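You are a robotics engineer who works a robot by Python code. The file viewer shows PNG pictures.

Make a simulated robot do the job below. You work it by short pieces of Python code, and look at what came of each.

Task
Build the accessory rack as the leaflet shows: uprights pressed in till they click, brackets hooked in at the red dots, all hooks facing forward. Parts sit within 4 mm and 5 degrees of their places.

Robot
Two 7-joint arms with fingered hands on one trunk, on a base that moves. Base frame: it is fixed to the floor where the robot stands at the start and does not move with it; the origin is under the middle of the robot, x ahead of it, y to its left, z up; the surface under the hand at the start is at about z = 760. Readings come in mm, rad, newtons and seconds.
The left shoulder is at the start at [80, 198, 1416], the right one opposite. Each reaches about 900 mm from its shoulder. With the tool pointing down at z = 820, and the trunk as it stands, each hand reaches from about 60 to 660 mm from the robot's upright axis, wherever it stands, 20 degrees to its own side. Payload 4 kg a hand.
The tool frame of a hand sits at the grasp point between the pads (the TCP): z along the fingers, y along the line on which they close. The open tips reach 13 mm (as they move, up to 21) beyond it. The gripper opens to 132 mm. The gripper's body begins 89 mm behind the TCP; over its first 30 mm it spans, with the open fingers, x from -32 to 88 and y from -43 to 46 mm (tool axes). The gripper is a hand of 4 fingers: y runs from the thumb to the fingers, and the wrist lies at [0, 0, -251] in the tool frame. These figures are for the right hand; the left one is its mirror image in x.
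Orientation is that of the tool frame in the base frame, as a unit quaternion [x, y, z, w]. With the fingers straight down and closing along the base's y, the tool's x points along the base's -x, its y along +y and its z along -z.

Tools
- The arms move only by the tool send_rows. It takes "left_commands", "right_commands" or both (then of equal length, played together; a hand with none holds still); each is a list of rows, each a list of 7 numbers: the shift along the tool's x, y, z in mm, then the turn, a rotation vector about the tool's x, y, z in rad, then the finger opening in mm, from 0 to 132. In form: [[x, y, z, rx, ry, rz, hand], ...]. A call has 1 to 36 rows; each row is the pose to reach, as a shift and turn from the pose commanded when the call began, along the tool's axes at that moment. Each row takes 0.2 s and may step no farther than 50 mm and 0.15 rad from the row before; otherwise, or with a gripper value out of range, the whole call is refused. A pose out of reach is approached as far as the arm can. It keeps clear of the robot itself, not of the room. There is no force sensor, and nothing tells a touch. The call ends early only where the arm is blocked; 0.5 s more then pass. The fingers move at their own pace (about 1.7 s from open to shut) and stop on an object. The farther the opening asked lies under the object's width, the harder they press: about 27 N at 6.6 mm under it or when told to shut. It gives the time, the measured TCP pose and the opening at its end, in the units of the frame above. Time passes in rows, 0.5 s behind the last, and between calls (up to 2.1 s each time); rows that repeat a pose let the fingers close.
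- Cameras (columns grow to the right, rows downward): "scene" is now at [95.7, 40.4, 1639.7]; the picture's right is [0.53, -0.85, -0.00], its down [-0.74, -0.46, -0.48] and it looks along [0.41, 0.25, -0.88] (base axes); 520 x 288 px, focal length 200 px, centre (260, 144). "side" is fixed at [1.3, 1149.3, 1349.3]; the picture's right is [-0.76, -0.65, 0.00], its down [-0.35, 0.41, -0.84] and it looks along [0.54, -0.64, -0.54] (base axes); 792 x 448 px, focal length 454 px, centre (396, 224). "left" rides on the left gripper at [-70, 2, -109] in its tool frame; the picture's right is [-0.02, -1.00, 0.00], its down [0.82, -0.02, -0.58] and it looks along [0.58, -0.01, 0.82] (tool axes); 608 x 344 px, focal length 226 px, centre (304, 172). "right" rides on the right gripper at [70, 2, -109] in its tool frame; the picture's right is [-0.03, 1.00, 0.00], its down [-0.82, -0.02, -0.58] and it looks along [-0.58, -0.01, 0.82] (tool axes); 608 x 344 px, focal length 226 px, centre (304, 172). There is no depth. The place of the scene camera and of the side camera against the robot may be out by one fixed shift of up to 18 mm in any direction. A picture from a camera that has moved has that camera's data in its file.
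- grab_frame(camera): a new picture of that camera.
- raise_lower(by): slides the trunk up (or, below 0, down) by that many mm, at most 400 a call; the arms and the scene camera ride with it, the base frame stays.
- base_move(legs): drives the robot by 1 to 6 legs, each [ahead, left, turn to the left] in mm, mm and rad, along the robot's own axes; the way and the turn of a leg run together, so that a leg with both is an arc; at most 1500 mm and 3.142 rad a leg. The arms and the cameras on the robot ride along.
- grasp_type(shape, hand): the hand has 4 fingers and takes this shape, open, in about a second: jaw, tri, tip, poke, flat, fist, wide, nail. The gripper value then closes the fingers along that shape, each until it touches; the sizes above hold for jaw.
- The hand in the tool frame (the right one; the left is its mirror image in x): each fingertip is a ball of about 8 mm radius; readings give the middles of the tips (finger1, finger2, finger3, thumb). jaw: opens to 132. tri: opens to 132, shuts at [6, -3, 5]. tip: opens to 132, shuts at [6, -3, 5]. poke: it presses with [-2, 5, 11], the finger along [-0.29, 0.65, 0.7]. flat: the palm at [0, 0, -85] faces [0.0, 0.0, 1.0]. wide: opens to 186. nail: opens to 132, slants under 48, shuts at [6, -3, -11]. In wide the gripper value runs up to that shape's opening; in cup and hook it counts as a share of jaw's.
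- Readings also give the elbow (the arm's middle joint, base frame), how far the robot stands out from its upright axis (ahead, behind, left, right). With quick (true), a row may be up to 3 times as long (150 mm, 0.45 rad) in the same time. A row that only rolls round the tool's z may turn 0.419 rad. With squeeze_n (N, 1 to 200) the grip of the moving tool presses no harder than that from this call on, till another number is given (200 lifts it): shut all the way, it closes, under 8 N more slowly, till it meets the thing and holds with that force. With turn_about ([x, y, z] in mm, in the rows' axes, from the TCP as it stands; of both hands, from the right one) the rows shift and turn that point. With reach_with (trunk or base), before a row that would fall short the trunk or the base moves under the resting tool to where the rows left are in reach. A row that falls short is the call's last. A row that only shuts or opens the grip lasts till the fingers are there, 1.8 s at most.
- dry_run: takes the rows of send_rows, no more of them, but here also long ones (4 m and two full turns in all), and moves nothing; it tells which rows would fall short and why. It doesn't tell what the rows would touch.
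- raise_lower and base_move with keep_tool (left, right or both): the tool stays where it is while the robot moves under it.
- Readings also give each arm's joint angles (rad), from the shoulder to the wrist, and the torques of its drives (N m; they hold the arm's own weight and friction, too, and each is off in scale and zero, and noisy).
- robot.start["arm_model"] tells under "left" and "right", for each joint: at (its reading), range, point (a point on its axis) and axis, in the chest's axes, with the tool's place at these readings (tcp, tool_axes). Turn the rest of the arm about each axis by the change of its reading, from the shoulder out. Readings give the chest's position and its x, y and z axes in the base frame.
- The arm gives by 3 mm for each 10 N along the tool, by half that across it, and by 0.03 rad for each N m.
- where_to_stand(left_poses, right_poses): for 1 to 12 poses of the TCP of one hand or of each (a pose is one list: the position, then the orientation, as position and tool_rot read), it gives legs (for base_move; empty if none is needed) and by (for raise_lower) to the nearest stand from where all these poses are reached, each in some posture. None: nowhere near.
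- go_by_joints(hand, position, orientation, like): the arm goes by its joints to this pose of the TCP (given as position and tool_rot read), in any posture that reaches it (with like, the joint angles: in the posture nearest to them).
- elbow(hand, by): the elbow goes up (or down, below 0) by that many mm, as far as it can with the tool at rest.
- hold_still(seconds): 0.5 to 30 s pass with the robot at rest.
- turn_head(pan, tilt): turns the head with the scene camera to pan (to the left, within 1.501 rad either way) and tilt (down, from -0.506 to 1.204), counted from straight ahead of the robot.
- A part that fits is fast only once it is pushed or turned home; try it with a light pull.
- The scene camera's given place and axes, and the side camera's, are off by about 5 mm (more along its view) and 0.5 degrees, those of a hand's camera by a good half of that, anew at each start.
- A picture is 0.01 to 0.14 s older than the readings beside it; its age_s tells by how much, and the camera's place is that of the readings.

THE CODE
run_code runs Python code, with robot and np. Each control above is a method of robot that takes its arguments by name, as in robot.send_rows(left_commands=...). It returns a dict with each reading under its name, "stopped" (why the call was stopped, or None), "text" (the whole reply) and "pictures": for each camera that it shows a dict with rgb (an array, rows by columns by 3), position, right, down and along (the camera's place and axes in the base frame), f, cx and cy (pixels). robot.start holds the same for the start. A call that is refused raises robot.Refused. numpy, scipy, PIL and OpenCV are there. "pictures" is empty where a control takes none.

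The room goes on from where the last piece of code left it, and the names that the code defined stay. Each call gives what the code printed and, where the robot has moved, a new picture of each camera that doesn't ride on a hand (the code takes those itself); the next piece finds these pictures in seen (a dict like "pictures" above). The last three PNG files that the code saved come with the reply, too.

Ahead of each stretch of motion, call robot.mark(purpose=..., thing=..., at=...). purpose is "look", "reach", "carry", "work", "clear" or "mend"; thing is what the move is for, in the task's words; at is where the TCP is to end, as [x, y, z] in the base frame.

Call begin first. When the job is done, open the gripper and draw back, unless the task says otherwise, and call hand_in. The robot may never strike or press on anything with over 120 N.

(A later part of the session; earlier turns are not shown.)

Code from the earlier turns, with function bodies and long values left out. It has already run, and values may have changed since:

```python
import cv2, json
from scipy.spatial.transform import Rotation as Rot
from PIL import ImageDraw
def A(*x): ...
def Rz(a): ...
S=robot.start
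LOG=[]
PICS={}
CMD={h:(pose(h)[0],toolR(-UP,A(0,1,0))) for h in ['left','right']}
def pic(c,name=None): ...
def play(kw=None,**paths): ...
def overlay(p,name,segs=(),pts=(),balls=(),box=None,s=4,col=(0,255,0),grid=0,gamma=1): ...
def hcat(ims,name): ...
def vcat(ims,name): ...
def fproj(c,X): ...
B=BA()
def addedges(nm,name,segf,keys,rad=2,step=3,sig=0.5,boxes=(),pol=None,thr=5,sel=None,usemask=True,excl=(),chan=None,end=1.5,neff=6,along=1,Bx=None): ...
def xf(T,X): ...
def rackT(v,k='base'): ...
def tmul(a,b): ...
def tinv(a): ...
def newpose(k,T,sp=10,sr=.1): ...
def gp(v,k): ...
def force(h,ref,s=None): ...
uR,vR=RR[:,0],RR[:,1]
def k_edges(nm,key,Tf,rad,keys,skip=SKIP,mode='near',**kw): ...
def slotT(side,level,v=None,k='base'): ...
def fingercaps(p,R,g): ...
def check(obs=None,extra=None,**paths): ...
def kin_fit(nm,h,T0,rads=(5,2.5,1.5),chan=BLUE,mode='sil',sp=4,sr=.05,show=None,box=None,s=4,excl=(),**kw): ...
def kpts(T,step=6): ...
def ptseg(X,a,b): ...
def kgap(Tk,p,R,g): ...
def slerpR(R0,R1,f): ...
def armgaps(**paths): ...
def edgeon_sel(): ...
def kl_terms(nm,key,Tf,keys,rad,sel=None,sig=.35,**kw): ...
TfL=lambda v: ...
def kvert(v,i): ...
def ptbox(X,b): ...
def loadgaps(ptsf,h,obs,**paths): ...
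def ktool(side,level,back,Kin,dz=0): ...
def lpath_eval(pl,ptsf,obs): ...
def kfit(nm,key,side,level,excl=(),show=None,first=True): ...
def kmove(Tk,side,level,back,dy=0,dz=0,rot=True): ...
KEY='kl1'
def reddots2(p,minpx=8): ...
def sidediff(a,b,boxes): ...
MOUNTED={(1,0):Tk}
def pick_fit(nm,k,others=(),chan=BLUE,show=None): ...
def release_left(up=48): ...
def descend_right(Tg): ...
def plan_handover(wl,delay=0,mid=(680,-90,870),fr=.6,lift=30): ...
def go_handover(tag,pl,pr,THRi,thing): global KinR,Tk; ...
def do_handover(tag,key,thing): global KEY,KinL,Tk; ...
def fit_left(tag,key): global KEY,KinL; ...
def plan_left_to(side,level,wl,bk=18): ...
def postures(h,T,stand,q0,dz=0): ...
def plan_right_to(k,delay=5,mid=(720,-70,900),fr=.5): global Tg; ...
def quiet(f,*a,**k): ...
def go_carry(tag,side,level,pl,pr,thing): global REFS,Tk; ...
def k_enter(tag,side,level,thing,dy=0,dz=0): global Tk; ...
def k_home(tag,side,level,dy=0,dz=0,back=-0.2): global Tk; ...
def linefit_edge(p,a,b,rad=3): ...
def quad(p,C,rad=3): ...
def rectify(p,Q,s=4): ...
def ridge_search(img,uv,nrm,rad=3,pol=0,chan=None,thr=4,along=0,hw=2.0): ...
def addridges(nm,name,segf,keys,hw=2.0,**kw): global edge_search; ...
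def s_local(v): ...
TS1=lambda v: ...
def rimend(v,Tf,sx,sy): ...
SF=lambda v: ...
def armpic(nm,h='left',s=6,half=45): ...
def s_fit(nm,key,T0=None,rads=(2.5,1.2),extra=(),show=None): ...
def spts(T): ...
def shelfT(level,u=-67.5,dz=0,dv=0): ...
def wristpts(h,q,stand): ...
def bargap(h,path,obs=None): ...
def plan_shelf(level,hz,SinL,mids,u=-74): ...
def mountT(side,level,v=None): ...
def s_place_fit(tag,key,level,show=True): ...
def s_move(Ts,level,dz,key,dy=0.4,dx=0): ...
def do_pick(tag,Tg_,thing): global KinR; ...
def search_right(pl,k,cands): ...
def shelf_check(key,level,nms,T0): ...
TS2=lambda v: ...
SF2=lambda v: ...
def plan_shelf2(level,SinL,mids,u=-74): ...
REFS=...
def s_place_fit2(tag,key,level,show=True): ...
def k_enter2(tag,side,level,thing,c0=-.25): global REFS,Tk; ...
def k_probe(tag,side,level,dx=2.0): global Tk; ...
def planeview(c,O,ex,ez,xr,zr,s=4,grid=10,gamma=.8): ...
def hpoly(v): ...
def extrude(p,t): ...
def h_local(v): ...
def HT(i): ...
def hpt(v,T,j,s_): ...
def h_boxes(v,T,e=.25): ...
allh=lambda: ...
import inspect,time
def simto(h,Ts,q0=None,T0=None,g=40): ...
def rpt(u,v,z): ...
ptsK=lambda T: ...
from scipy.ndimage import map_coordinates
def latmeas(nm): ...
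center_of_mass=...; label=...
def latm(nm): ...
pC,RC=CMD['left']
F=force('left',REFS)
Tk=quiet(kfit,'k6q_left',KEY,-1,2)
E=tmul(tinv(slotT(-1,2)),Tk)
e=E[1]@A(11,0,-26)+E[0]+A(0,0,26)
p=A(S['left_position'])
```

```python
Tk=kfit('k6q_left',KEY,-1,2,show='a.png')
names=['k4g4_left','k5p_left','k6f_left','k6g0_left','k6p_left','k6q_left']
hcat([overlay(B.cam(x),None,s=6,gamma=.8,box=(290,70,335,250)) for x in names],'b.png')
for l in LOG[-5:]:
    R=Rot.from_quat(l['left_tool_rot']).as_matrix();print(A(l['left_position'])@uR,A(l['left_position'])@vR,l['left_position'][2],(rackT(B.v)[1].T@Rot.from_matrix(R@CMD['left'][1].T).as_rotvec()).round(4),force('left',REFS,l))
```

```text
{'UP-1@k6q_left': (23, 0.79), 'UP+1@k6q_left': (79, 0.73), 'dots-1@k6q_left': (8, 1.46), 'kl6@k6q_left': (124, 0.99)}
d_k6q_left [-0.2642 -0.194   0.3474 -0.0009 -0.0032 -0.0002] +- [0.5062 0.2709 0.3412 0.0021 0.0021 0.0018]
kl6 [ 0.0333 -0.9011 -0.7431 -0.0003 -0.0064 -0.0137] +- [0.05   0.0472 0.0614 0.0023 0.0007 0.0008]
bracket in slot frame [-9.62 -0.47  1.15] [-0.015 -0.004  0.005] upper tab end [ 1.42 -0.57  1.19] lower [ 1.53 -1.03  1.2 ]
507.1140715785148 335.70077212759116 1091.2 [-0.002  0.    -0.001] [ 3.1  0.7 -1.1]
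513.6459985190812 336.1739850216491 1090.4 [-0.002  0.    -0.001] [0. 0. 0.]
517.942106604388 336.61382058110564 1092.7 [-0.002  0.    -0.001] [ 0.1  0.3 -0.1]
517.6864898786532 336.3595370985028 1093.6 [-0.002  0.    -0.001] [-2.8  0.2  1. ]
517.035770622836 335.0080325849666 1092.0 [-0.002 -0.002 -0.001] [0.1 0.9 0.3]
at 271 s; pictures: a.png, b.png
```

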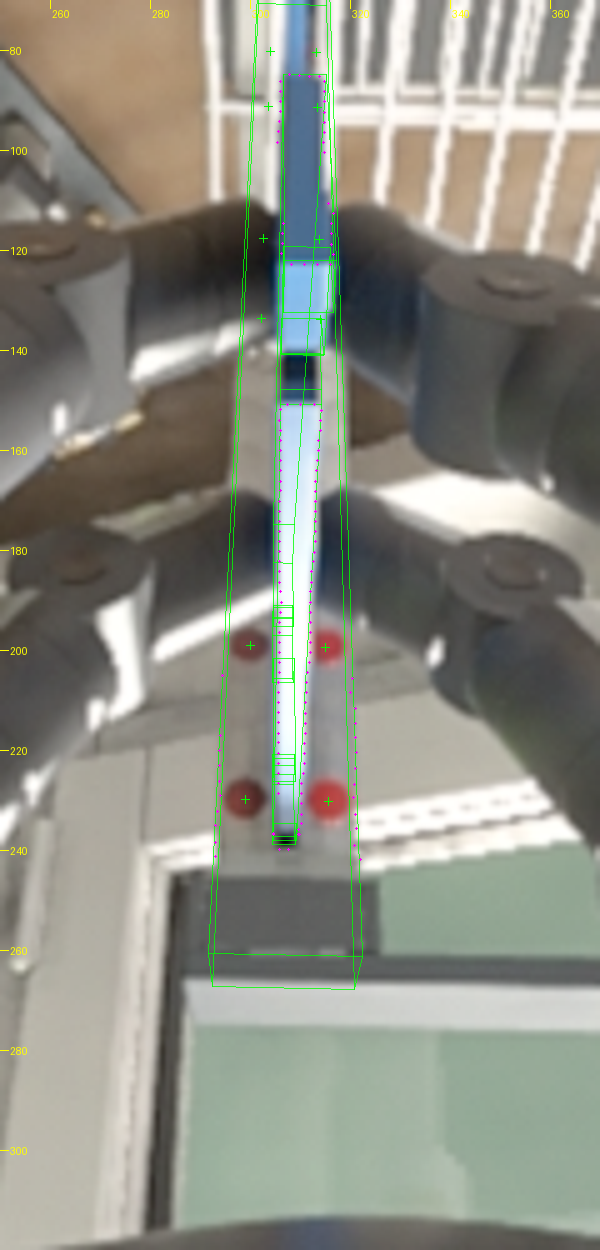

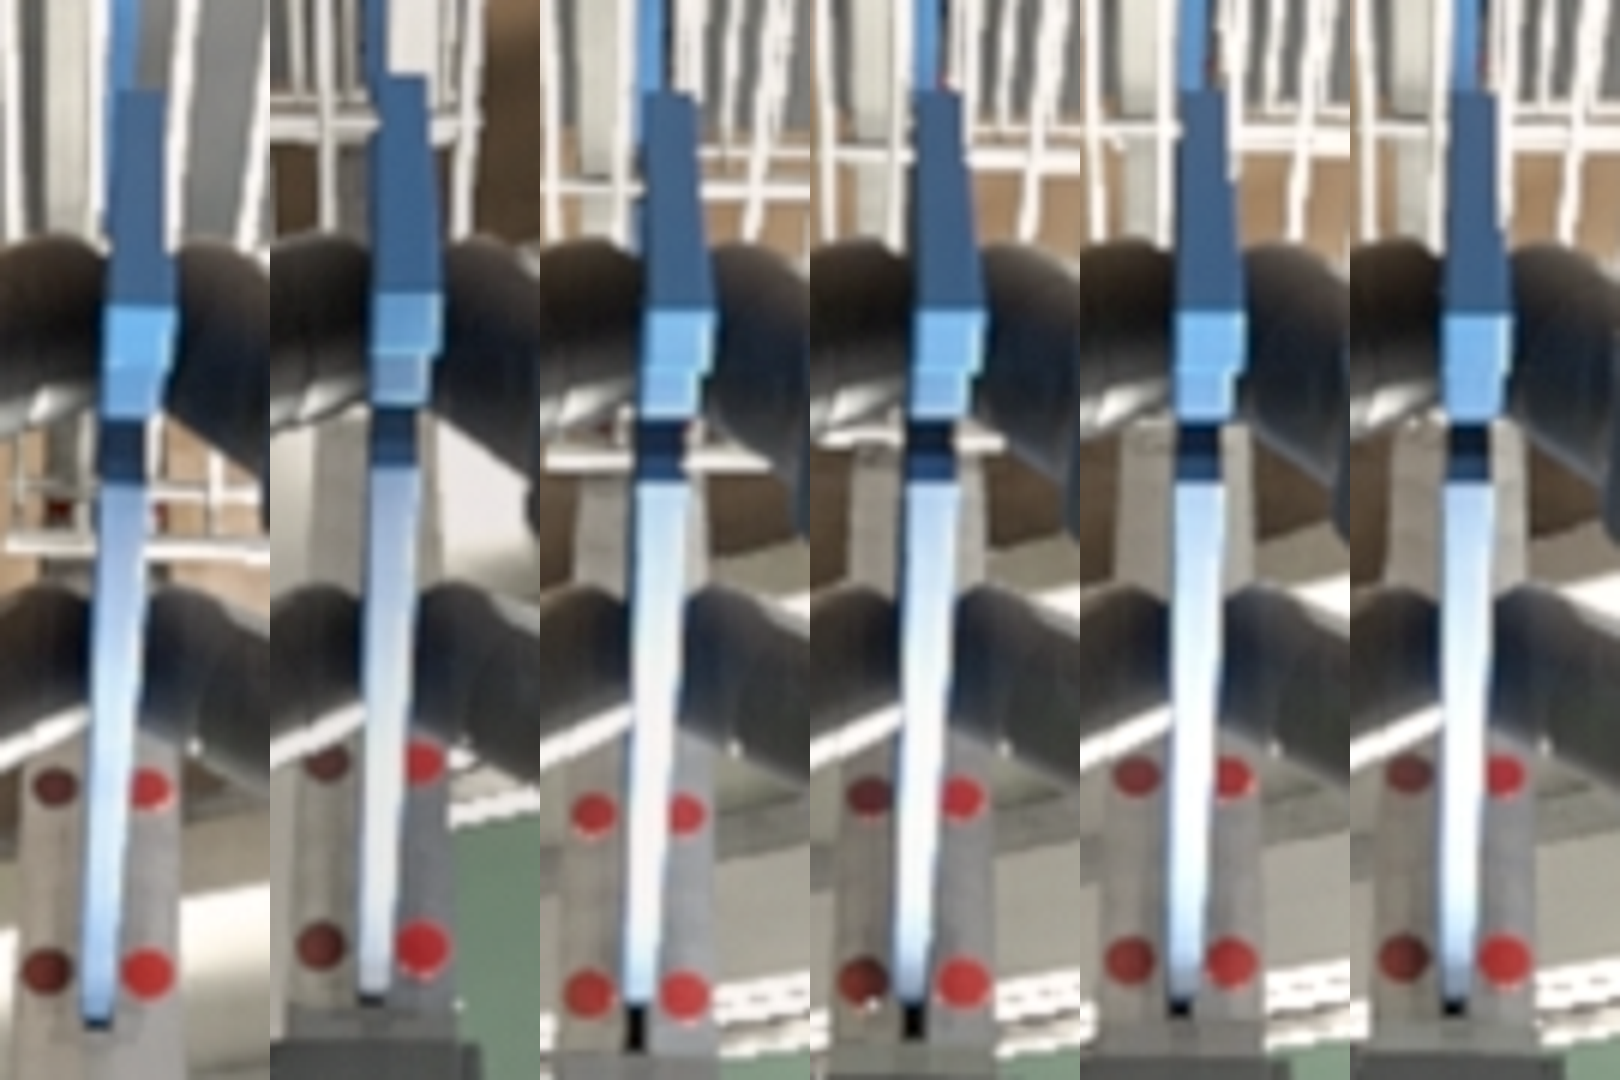

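```python
pC,RC=CMD['left']
r=play(left=[(pC-0.25*vR-.5*uR-A(0,0,.3),RC,0),(pC-0.45*vR-.8*uR-A(0,0,.5),RC,0),(pC-0.45*vR-.8*uR-A(0,0,.5),RC,0),(pC-0.2*vR+.2*uR-A(0,0,.5),RC,0)]);F=force('left',REFS)
pic('left','k6r_left');Tk=quiet(kfit,'k6r_left',KEY,-1,2);E=tmul(tinv(slotT(-1,2)),Tk);e=E[1]@A(11,0,-26)+E[0]+A(0,0,26);print('F',F,F@uR,F@vR,e.round(2),latm('k6r_left'))
p=A(S['left_position']);print(p@uR,p@vR,p[2],CMD['left'][0]@uR,CMD['left'][0]@vR)
hcat([overlay(B.cam('k6'+x+'_left'),None,s=8,gamma=.8,box=(270,180,340,280)) for x in('q','r')],'b.png')
```

```text
F [-2.   0.3  0.9] -2.020245679785955 -0.09277603842687128 [ 1.72 -0.61  0.12] (np.float64(306.65), np.float64(230.5), np.float64(0.88), [0.82, 0.68, 0.67, 0.64])
518.1757016902943 335.9464126579879 1091.3 519.3574149437095 335.0782291727592
at 272 s; pictures: scene, side, b.png
```

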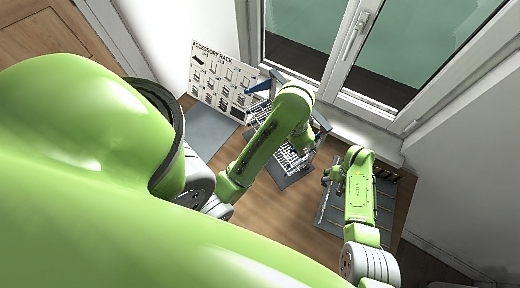

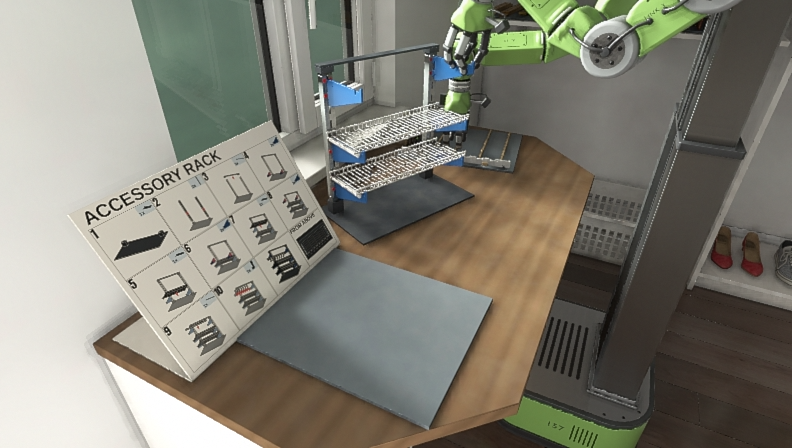

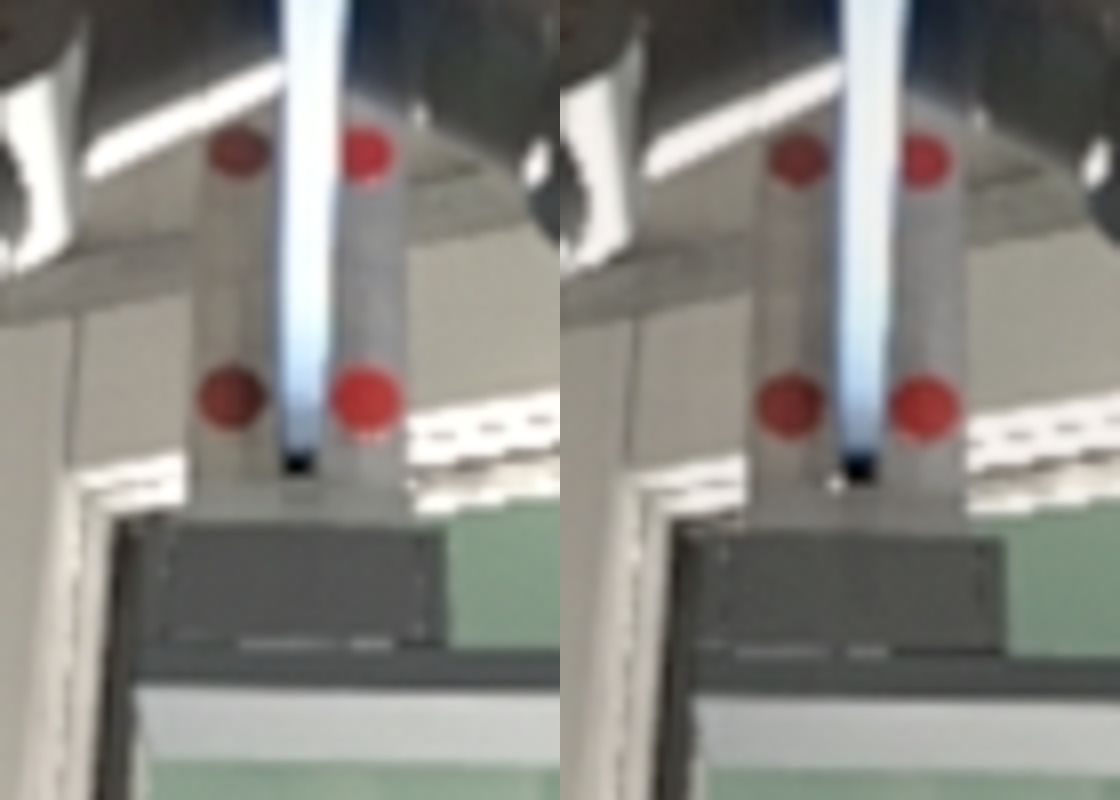

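```python
lv={'k1':0,'k2':0,'k3':1,'k4':1,'k5':2,'k6':2}
def freshfit(nm,key0):
    T=quiet(kin_fit,nm,'left',gp(B.v,key0),rads=(2,1.5,1.2),sp=2,sr=.03)
    Tw=tmul(B.tool(nm),T);lev=lv[nm[:2]];sd=1 if (Tw[0]-rackT(B.v)[0])@vR>0 else -1
    E=tmul(tinv(slotT(sd,lev)),Tw);f=lambda z:(E[1]@A(11,0,z)+E[0]-A(0,0,z)).round(2)
    B.terms=[t for t in B.terms if t[0]!='in_'+nm+'@'+nm]
    return sd,Rot.from_matrix(E[1]).as_rotvec().round(4),f(-10),f(-42)
print([k for k in B.v if k.startswith('kl')])
for nm in ['k2g_left','k2h_left','k3g_left','k3h_left','k4g_left','k4g2_left','k4g3_left','k4g4_left','k4h_left','k5g0_left','k5g_left','k5p_left','k5h_left','k6f_left','k6g0_left','k6g_left','k6p_left','k6q_left','k6r_left']:
    try: print(nm,freshfit(nm,'kl'+nm[1]))
    except Exception as ex: print(nm,ex)
```

```text
['kl1', 'kl2', 'kl3', 'kl4', 'kl5', 'kl6']
k2g_left (-1, array([ 0.001, -0.004,  0.005]), array([ 0.45, -0.39, -1.75]), array([ 0.58, -0.36, -1.75]))
k2h_left (-1, array([ 0.002, -0.003,  0.003]), array([ 9.35, -0.07, -0.74]), array([ 9.44,  0.01, -0.74]))
k3g_left (1, array([ 0.009, -0.012,  0.009]), array([ 3.48, -0.08,  0.15]), array([3.88, 0.22, 0.15]))
k3h_left (1, array([ 0.02 , -0.018, -0.004]), array([12.26,  0.34,  0.03]), array([12.83,  0.97,  0.04]))
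k4g_left (-1, array([ 0.009, -0.001,  0.009]), array([-0.7 ,  0.91, -1.76]), array([-0.66,  1.19, -1.76]))
k4g2_left (-1, array([0.005, 0.006, 0.011]), array([-1.28,  0.68, -0.89]), array([-1.48,  0.84, -0.89]))
k4g3_left (-1, array([ 0.016, -0.01 ,  0.003]), array([-1.06, -1.1 , -0.57]), array([-0.73, -0.59, -0.57]))
k4g4_left (-1, array([ 0.013, -0.001,  0.005]), array([ 0.48, -0.17, -0.26]), array([ 0.52,  0.26, -0.26]))
k4h_left (-1, array([0.011, 0.   , 0.006]), array([ 9.38,  0.35, -0.51]), array([ 9.37,  0.69, -0.51]))
k5g0_left (1, array([-0.002, -0.016, -0.007]), array([ 0.11, -0.3 , -1.7 ]), array([ 0.62, -0.37, -1.7 ]))
k5g_left (1, array([ 0.008, -0.007, -0.002]), array([ 0.72, -0.15,  0.08]), array([0.94, 0.11, 0.08]))
k5p_left (1, array([ 0.006, -0.012, -0.002]), array([2.6 , 0.11, 0.75]), array([2.97, 0.29, 0.75]))
k5h_left (1, array([ 0.003, -0.013, -0.005]), array([11.49,  0.02, -0.36]), array([11.91,  0.11, -0.36]))
k6f_left (-1, array([-0.051,  0.004,  0.002]), array([-13.66,  -0.42,   0.17]), array([-13.8 ,  -2.06,   0.21]))
k6g0_left (-1, array([-0.026,  0.007,  0.004]), array([-4.93, -0.79, -1.23]), array([-5.16, -1.62, -1.22]))
k6g_left (-1, array([-0.013, -0.007,  0.003]), array([-0.26,  0.57,  1.07]), array([-0.04,  0.17,  1.07]))
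k6p_left (-1, array([-0.033, -0.009,  0.01 ]), array([-0.36,  0.23,  0.88]), array([-0.06, -0.83,  0.9 ]))
k6q_left (-1, array([-0.021, -0.014,  0.011]), array([ 0.31, -0.11,  2.01]), array([ 0.76, -0.79,  2.02]))
k6r_left (-1, array([-0.024, -0.007,  0.012]), array([-0.2 , -0.08,  0.4 ]), array([ 0.04, -0.85,  0.41]))
at 272 s; pictures: none, as the robot has not moved
```

```python
pC,RC=CMD['left'];piv=xf(slotT(-1,2),A(0,0,-10)) if True else None
piv=np.ravel(piv);print(piv,pC)
def rolled(a,du,dv=0):
    Rr=Rot.from_rotvec(uR*a).as_matrix();return (piv+Rr@(pC-piv)+du*uR+dv*vR,Rr@RC,0)
r=play(left=[rolled(.012,-.6),rolled(.024,-.6),rolled(.024,.5,.1)]);F=force('left',REFS)
pic('left','k6s_left');Tk=quiet(kfit,'k6s_left',KEY,-1,2);E=tmul(tinv(slotT(-1,2)),Tk);e=E[1]@A(11,0,-26)+E[0]+A(0,0,26);print('F',F,F@uR,F@vR,e.round(2),latm('k6s_left'),freshfit('k6s_left',KEY))
p=A(S['left_position']);print(p@uR,p@vR,p[2],CMD['left'][0]@uR,CMD['left'][0]@vR)
hcat([overlay(B.cam('k6'+x+'_left'),None,s=6,gamma=.8,box=(270,70,345,260)) for x in('r','s')],'b.png')
```

```text
[ 665.167  210.409 1091.818] [ 574.391  228.22  1091.142]
F [-2.3  0.2  2.6] -2.2952175590852706 -0.24895051007509705 [ 3.07 -0.55  0.01] (np.float64(307.0), np.float64(229.8), np.float64(0.87), [0.81, 0.75, 0.51, 0.77]) (-1, array([ 0.009, -0.015,  0.013]), array([ 3.06, -0.22,  1.  ]), array([3.56, 0.06, 1.01]))
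519.879598697388 335.0594318300005 1090.9 519.8574149437095 335.1944799050547
at 273 s; pictures: scene, side, b.png
```

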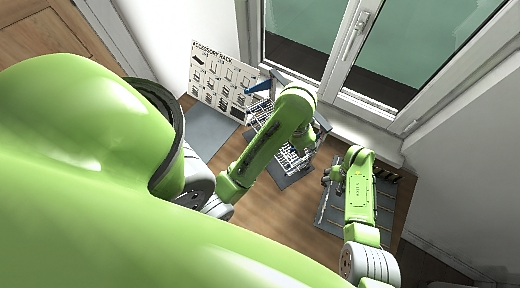

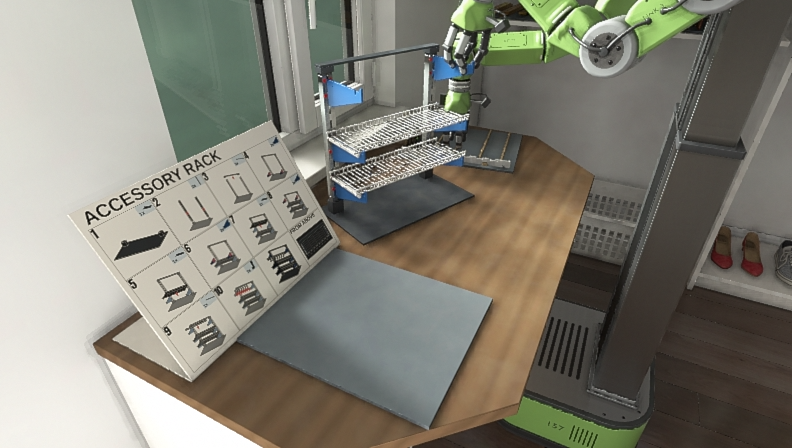

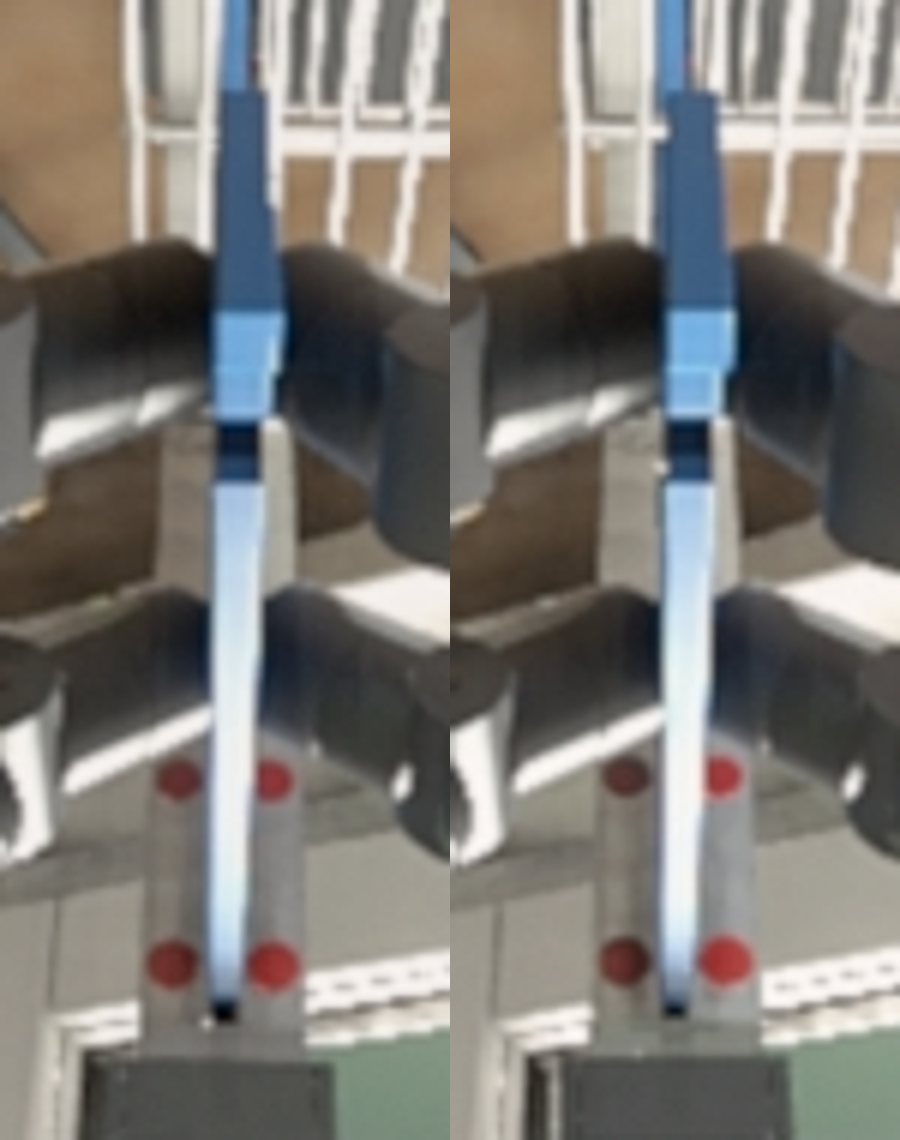

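```python
import dis,io
c=k_home.__code__;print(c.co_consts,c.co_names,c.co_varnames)
s=io.StringIO();dis.dis(k_home,file=s);L_=[x.split(None,1)[-1] for x in s.getvalue().splitlines() if '(' in x or 'CALL' in x or 'LOAD_CONST' in x or 'LOAD_SMALL' in x]
import re
print(' '.join(re.findall(r'\(([^\n]*)\)\s*$',x)[0] if re.findall(r'\(([^\n]*)\)\s*$',x) else '|' for x in L_)[:3500])
E=tmul(tinv(slotT(-1,2)),Tk);print(E[0],Rot.from_matrix(E[1]).as_rotvec())
```

```text
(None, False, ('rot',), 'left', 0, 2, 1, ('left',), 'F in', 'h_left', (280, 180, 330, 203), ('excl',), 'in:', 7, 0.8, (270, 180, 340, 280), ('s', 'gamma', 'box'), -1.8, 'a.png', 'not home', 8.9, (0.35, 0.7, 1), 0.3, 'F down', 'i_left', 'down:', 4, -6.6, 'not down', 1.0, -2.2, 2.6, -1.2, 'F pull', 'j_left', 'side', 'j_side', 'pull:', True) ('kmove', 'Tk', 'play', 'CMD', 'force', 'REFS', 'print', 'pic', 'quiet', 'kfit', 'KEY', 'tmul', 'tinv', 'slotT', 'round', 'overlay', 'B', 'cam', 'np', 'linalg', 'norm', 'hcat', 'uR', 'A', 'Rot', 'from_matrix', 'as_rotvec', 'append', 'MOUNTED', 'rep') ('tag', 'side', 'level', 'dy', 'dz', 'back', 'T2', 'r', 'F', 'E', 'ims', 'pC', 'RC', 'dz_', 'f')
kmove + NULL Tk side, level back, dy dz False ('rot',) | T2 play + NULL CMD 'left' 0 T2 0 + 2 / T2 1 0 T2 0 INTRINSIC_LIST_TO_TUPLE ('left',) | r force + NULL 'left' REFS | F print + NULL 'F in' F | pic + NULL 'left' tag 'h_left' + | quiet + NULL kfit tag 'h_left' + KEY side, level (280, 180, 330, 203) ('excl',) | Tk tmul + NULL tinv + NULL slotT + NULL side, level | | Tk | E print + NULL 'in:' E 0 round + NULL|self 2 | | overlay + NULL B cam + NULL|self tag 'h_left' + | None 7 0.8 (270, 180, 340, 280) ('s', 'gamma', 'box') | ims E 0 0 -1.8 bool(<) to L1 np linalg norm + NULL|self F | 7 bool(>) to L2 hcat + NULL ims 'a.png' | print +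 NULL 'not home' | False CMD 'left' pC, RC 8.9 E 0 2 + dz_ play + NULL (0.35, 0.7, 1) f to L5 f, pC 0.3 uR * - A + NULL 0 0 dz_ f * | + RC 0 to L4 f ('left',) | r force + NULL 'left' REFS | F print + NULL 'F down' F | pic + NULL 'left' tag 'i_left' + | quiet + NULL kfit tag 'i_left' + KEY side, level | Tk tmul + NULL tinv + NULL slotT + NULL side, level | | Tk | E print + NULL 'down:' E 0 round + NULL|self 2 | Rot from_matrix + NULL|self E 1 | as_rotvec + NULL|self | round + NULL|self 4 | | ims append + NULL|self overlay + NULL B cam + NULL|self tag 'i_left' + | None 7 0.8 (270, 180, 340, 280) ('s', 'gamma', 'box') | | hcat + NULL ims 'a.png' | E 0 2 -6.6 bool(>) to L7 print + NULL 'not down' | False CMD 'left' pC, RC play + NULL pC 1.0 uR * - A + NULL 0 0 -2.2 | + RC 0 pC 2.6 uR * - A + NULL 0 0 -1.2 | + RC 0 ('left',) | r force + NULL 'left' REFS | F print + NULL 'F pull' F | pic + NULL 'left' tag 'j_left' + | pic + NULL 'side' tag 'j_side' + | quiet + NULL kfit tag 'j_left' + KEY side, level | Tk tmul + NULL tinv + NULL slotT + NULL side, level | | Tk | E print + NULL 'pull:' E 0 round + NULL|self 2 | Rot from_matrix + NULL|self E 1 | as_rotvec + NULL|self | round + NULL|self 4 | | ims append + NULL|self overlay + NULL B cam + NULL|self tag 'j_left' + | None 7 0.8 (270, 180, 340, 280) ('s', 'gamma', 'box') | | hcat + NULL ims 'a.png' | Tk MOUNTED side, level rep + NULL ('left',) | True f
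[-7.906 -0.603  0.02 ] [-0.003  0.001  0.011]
at 273 s; pictures: none, as the robot has not moved
```

```python
k_home('k6',-1,2,dy=0.0,dz=-.3,back=0.2)
```

```text
F in [-1.7  0.4 -0.2]
in: [-0.51 -0.18 -1.38]
F down [-2.   0.1  2.2]
down: [-0.63 -0.28 -6.26] [-0.001  0.001  0.01 ]
not down
at 275 s; pictures: scene, side, a.png
```

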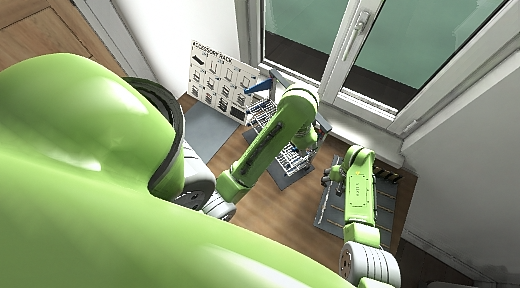

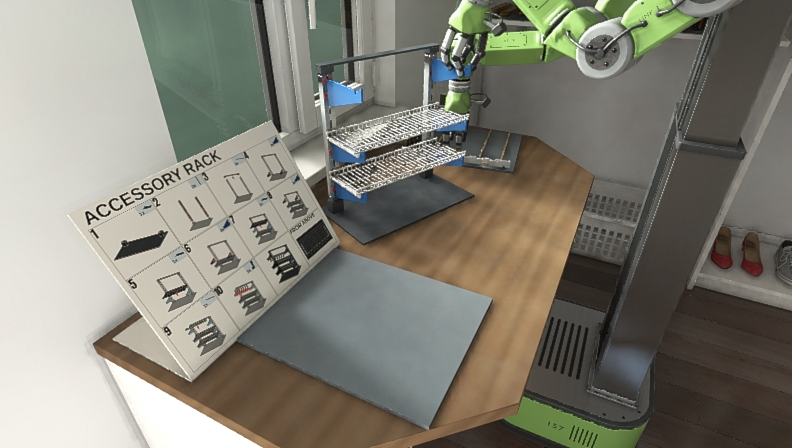

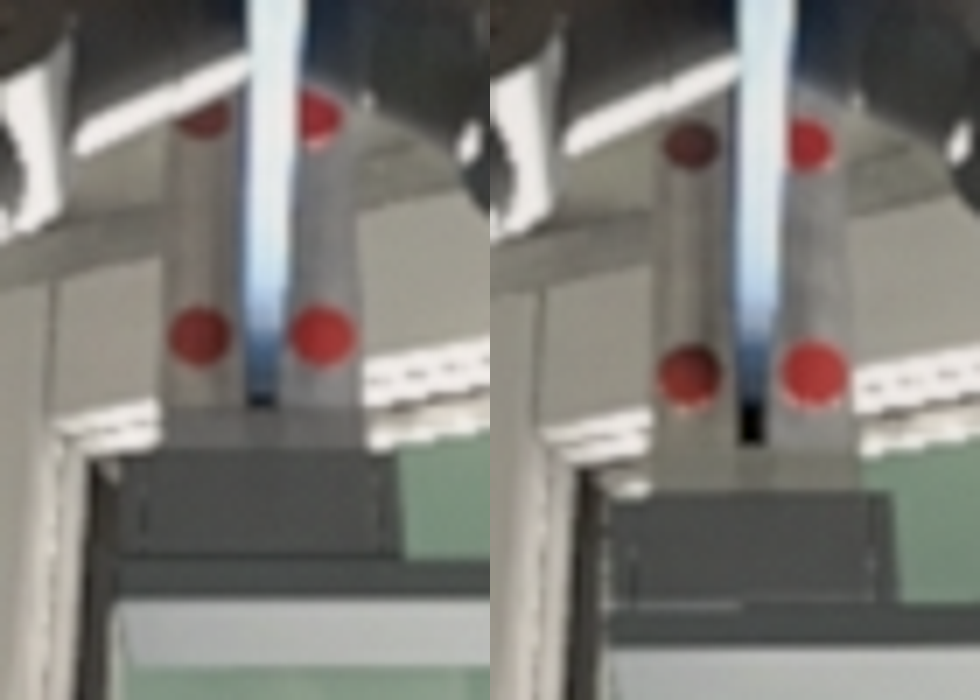

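```python
pC,RC=CMD['left']
r=play(left=[(pC+A(0,0,-1.2)+.1*uR+.2*vR,RC,0),(pC+A(0,0,-2.2)+.1*uR+.3*vR,RC,0)]);F=force('left',REFS);print('F',F)
pic('left','k6i2_left');Tk=quiet(kfit,'k6i2_left',KEY,-1,2);E=tmul(tinv(slotT(-1,2)),Tk);print(E[0].round(2),Rot.from_matrix(E[1]).as_rotvec().round(4))
print(freshfit('k6i2_left',KEY),freshfit('k6i_left',KEY),freshfit('k5i_left','kl5'),freshfit('k4i_left','kl4'))
hcat([overlay(B.cam(x),None,s=7,gamma=.8,box=(280,190,335,270)) for x in('k4i_left','k5i_left','k6i_left','k6i2_left')],'b.png')
```

```text
F [-2.1  0.2  6.1]
[-0.52  0.11 -7.47] [-0.002 -0.003  0.011]
(-1, array([ 0.007, -0.009,  0.01 ]), array([ 8.77,  0.31, -7.51]), array([ 9.05,  0.55, -7.51])) (-1, array([ 0.021, -0.017,  0.008]), array([11.69, -0.08, -6.3 ]), array([12.23,  0.61, -6.29])) (1, array([ 0.004, -0.016, -0.006]), array([11.28, -0.  , -6.31]), array([11.79,  0.12, -6.31])) (-1, array([ 0.016, -0.003,  0.006]), array([ 9.55,  0.13, -8.17]), array([ 9.64,  0.63, -8.16]))
at 275 s; pictures: scene, side, b.png
```

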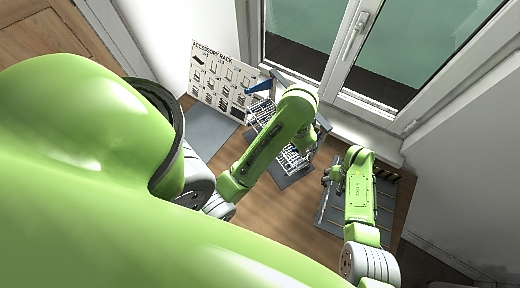

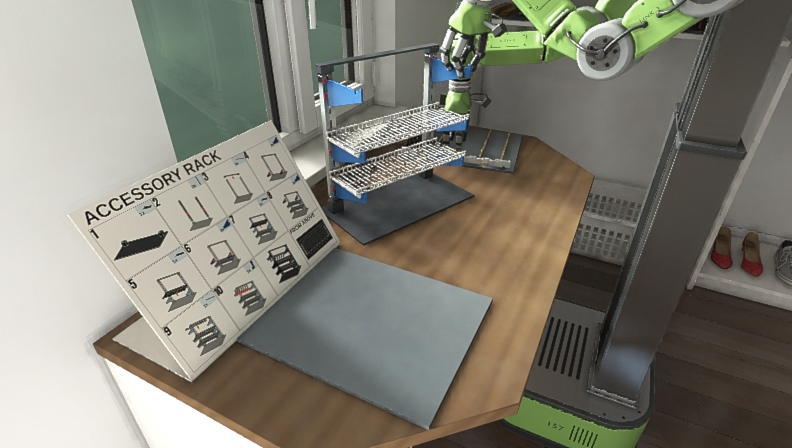

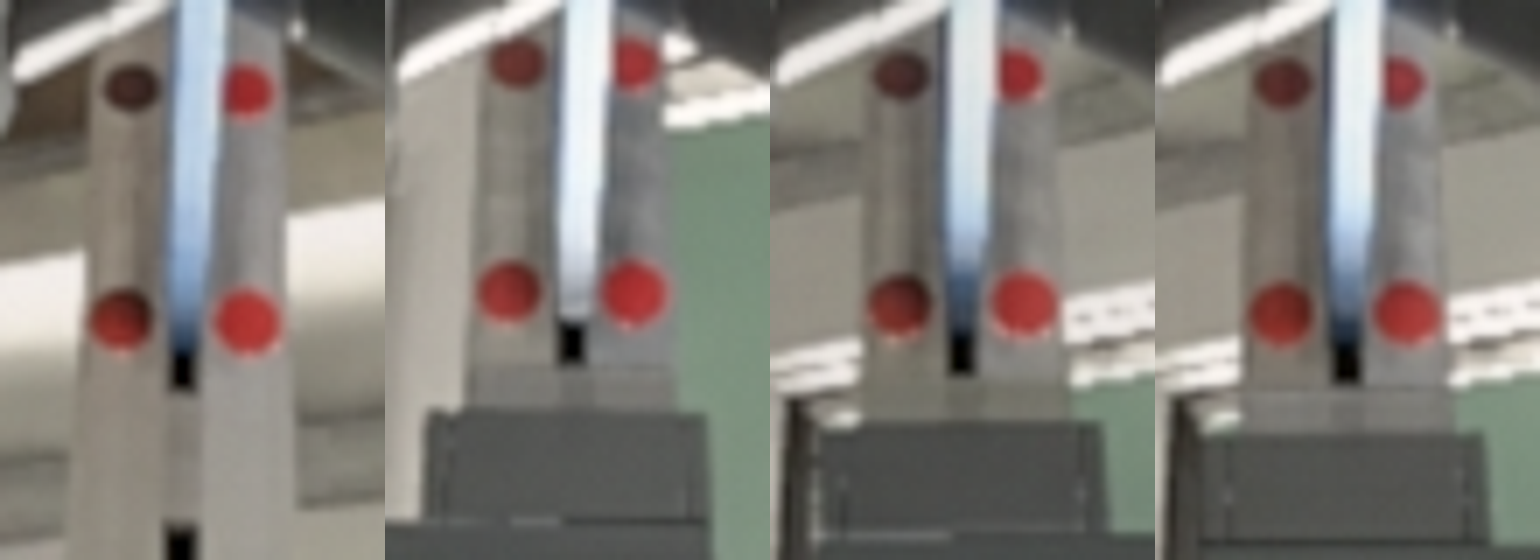

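```python
pC,RC=CMD['left']
r=play(left=[(pC-1.2*uR+A(0,0,.6),RC,0),(pC-2.7*uR+A(0,0,1.0),RC,0)]);F=force('left',REFS);print('F pull',F)
pic('left','k6j_left');pic('side','k6j_side');Tk=quiet(kfit,'k6j_left',KEY,-1,2);E=tmul(tinv(slotT(-1,2)),Tk);print(E[0].round(2),Rot.from_matrix(E[1]).as_rotvec().round(4))
print(type(MOUNTED),MOUNTED.keys() if hasattr(MOUNTED,'keys') else '')
hcat([overlay(B.cam(x),None,s=7,gamma=.8,box=(280,190,335,270)) for x in('k5j_left','k6i2_left','k6j_left')],'b.png')
pic('right','r1_right');overlay(B.cam('r1_right') if B.usepic('r1_right') is None else None,'a.png',s=2.5,gamma=.8,grid=20)
```

```text
F pull [ 2.9 -0.1  3.4]
[-1.46 -0.15 -7.02] [-0.005 -0.004  0.01 ]
<class 'dict'> dict_keys([(1, 0), (-1, 0), (1, 1), (-1, 1), (1, 2)])
at 276 s; pictures: scene, side, b.png, a.png
```

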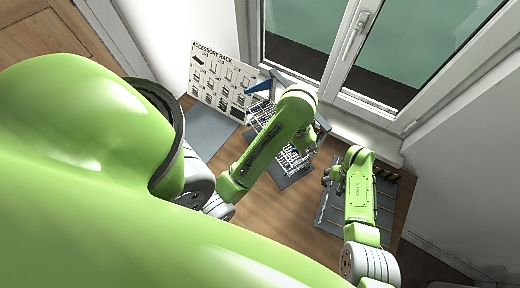

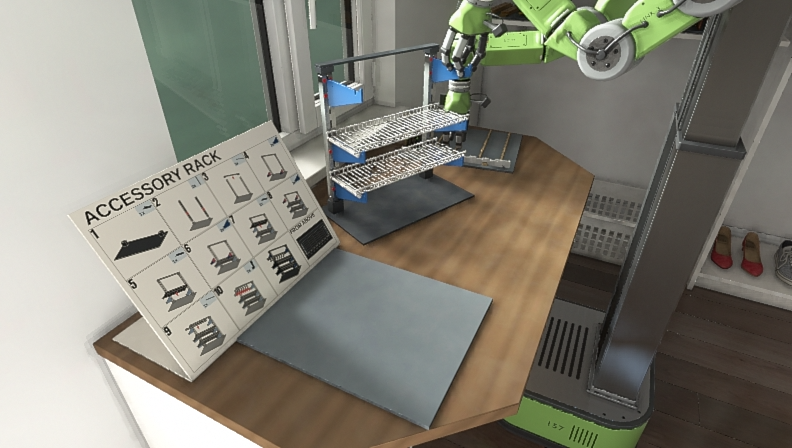

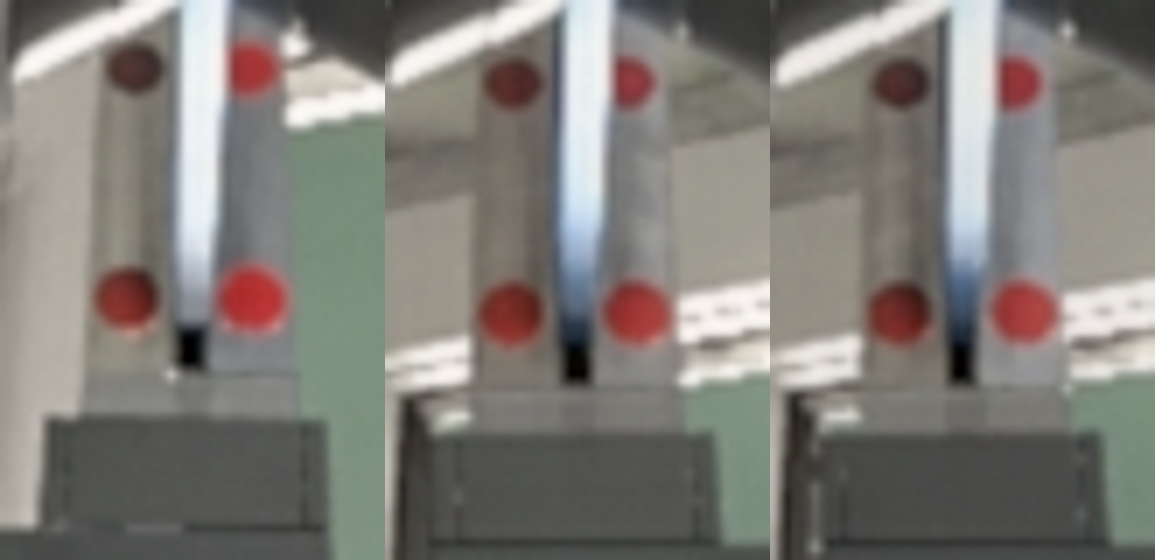

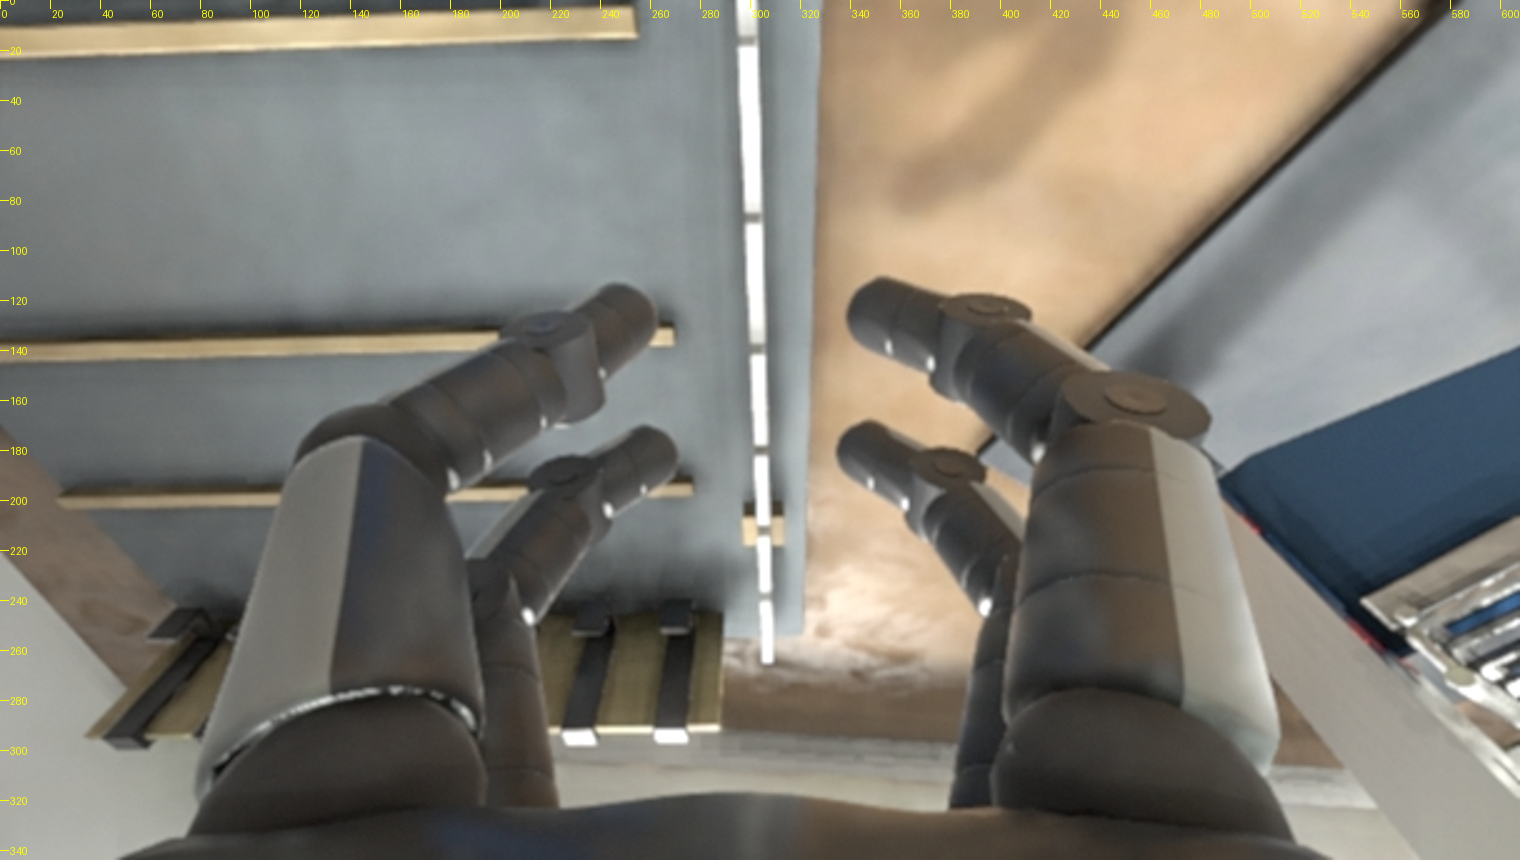

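```python
MOUNTED[(-1,2)]=Tk
newpose('RAIL0',(A(674.7,69.2,790),Rz(.384-np.pi/2)),5,.03)
B.add('rdim',[167,22,4,38,17,4,150,5,6],[4,2,.7,.7,2,1.5,2,1,1.5])
def rpoly(v):
    L,H,t,p,w,d,b,bw,bd=v['rdim'];o=[(-L,0)]
    for i in range(-3,4): o+=[(i*p-w/2,0),(i*p-w/2,-d),(i*p+w/2,-d),(i*p+w/2,0)]
    o+=[(L,0),(L,-H)]
    for s_ in(1,-1): o+=[(s_*b+bw/2+2,-H),(s_*b+bw/2,-H+2),(s_*b+bw/2,-H+bd),(s_*b-bw/2,-H+bd),(s_*b-bw/2,-H+2),(s_*b-bw/2-2,-H)]
    o+=[(-L,-H)];return np.array(o,float)
def r_local(v):
    p=rpoly(v);t=v['rdim'][2]/2;n=len(p);o=[]
    for x in(t,-t): o+=[((x,*p[i]),(x,*p[(i+1)%n])) for i in range(n)]
    o+=[((t,y,z),(-t,y,z)) for y,z in p];return np.array(o,float)
T=gp(B.v,'RAIL0');cand=[]
for nm,p in PICS.items():
    if p['cam'] not in('left','right'): continue
    c=B.cam(nm);X=xf(T,A([0,-160,-10],[0,-80,-10],[0,0,-10],[0,80,-10],[0,160,-10])) if False else np.array([T[0]+T[1]@A(0,y,-10) for y in(-160,-80,0,80,160)])
    z=(X-c['position'])@c['along'];uv=fproj(c,X);ok=(z>20)&(uv[:,0]>0)&(uv[:,0]<608)&(uv[:,1]>0)&(uv[:,1]<320)
    if ok.sum()>=3: cand.append((round(float(z[ok].mean())),nm,int(ok.sum()),round(float((c['position']-T[0])@T[1][:,0])),round(float(c['position'][2])),'d_'+nm in B.v))
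for x in sorted(cand)[:40]: print(x)
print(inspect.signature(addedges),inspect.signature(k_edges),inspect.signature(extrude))
```

```text
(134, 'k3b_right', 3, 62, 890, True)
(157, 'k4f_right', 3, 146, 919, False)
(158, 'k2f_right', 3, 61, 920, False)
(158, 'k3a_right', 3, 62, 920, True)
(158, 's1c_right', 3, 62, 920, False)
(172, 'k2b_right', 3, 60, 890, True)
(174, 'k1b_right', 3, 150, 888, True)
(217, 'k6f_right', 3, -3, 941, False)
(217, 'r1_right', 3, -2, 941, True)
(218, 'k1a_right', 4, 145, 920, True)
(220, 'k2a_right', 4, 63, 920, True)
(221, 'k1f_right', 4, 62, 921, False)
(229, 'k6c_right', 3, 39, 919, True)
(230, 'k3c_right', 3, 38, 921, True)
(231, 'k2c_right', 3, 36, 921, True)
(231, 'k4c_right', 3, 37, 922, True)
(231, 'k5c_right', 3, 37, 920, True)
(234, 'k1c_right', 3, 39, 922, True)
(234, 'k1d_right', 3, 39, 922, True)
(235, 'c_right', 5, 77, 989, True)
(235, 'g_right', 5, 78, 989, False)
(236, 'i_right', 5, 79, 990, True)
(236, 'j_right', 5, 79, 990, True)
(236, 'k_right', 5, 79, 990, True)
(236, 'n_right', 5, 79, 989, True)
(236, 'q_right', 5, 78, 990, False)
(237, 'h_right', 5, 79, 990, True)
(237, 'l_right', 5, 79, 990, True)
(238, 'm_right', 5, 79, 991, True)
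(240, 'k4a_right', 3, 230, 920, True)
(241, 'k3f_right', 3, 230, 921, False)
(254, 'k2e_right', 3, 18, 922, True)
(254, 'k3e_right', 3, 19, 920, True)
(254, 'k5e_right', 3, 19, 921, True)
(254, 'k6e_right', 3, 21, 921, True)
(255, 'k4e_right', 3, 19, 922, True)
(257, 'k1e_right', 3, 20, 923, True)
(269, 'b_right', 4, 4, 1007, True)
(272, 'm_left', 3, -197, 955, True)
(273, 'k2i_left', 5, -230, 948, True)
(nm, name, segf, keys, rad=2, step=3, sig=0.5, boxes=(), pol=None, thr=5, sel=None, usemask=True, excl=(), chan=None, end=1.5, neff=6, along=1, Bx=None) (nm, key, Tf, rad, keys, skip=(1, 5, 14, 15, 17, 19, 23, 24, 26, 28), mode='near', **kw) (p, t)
at 276 s; pictures: none, as the robot has not moved
```

```python
T=gp(B.v,'RAIL0');ims=[]
def rview(nm,T,s=4.2,xr=(-180,180),zr=(-34,10),model=True,face=None):
    c=B.cam(nm);sg=np.sign((c['position']-T[0])@T[1][:,0]) if face is None else face;O=T[0]+T[1][:,0]*sg*B.v['rdim'][2]/2
    im=planeview(c,O,T[1][:,1],T[1][:,2],xr,zr,s=s,gamma=1.0);d=ImageDraw.Draw(im,'RGBA');p=rpoly(B.v)
    if model: d.line([((y-xr[0])*s,(zr[1]-z)*s) for y,z in np.r_[p,p[:1]]],fill=(255,0,0,160))
    d.text((40,im.height-12),nm,fill=(0,255,0));return im
vcat([rview(nm,T) for nm in['k4f_right','k1b_right','k1a_right','k4a_right','k3f_right','c_right','m_left']],'a.png')
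vcat([rview(nm,T) for nm in['k2i_left','k2f_right','k3b_right','k6f_left','start_side','r0_side']],'b.png')
```

```text
at 276 s; pictures: a.png, b.png
```

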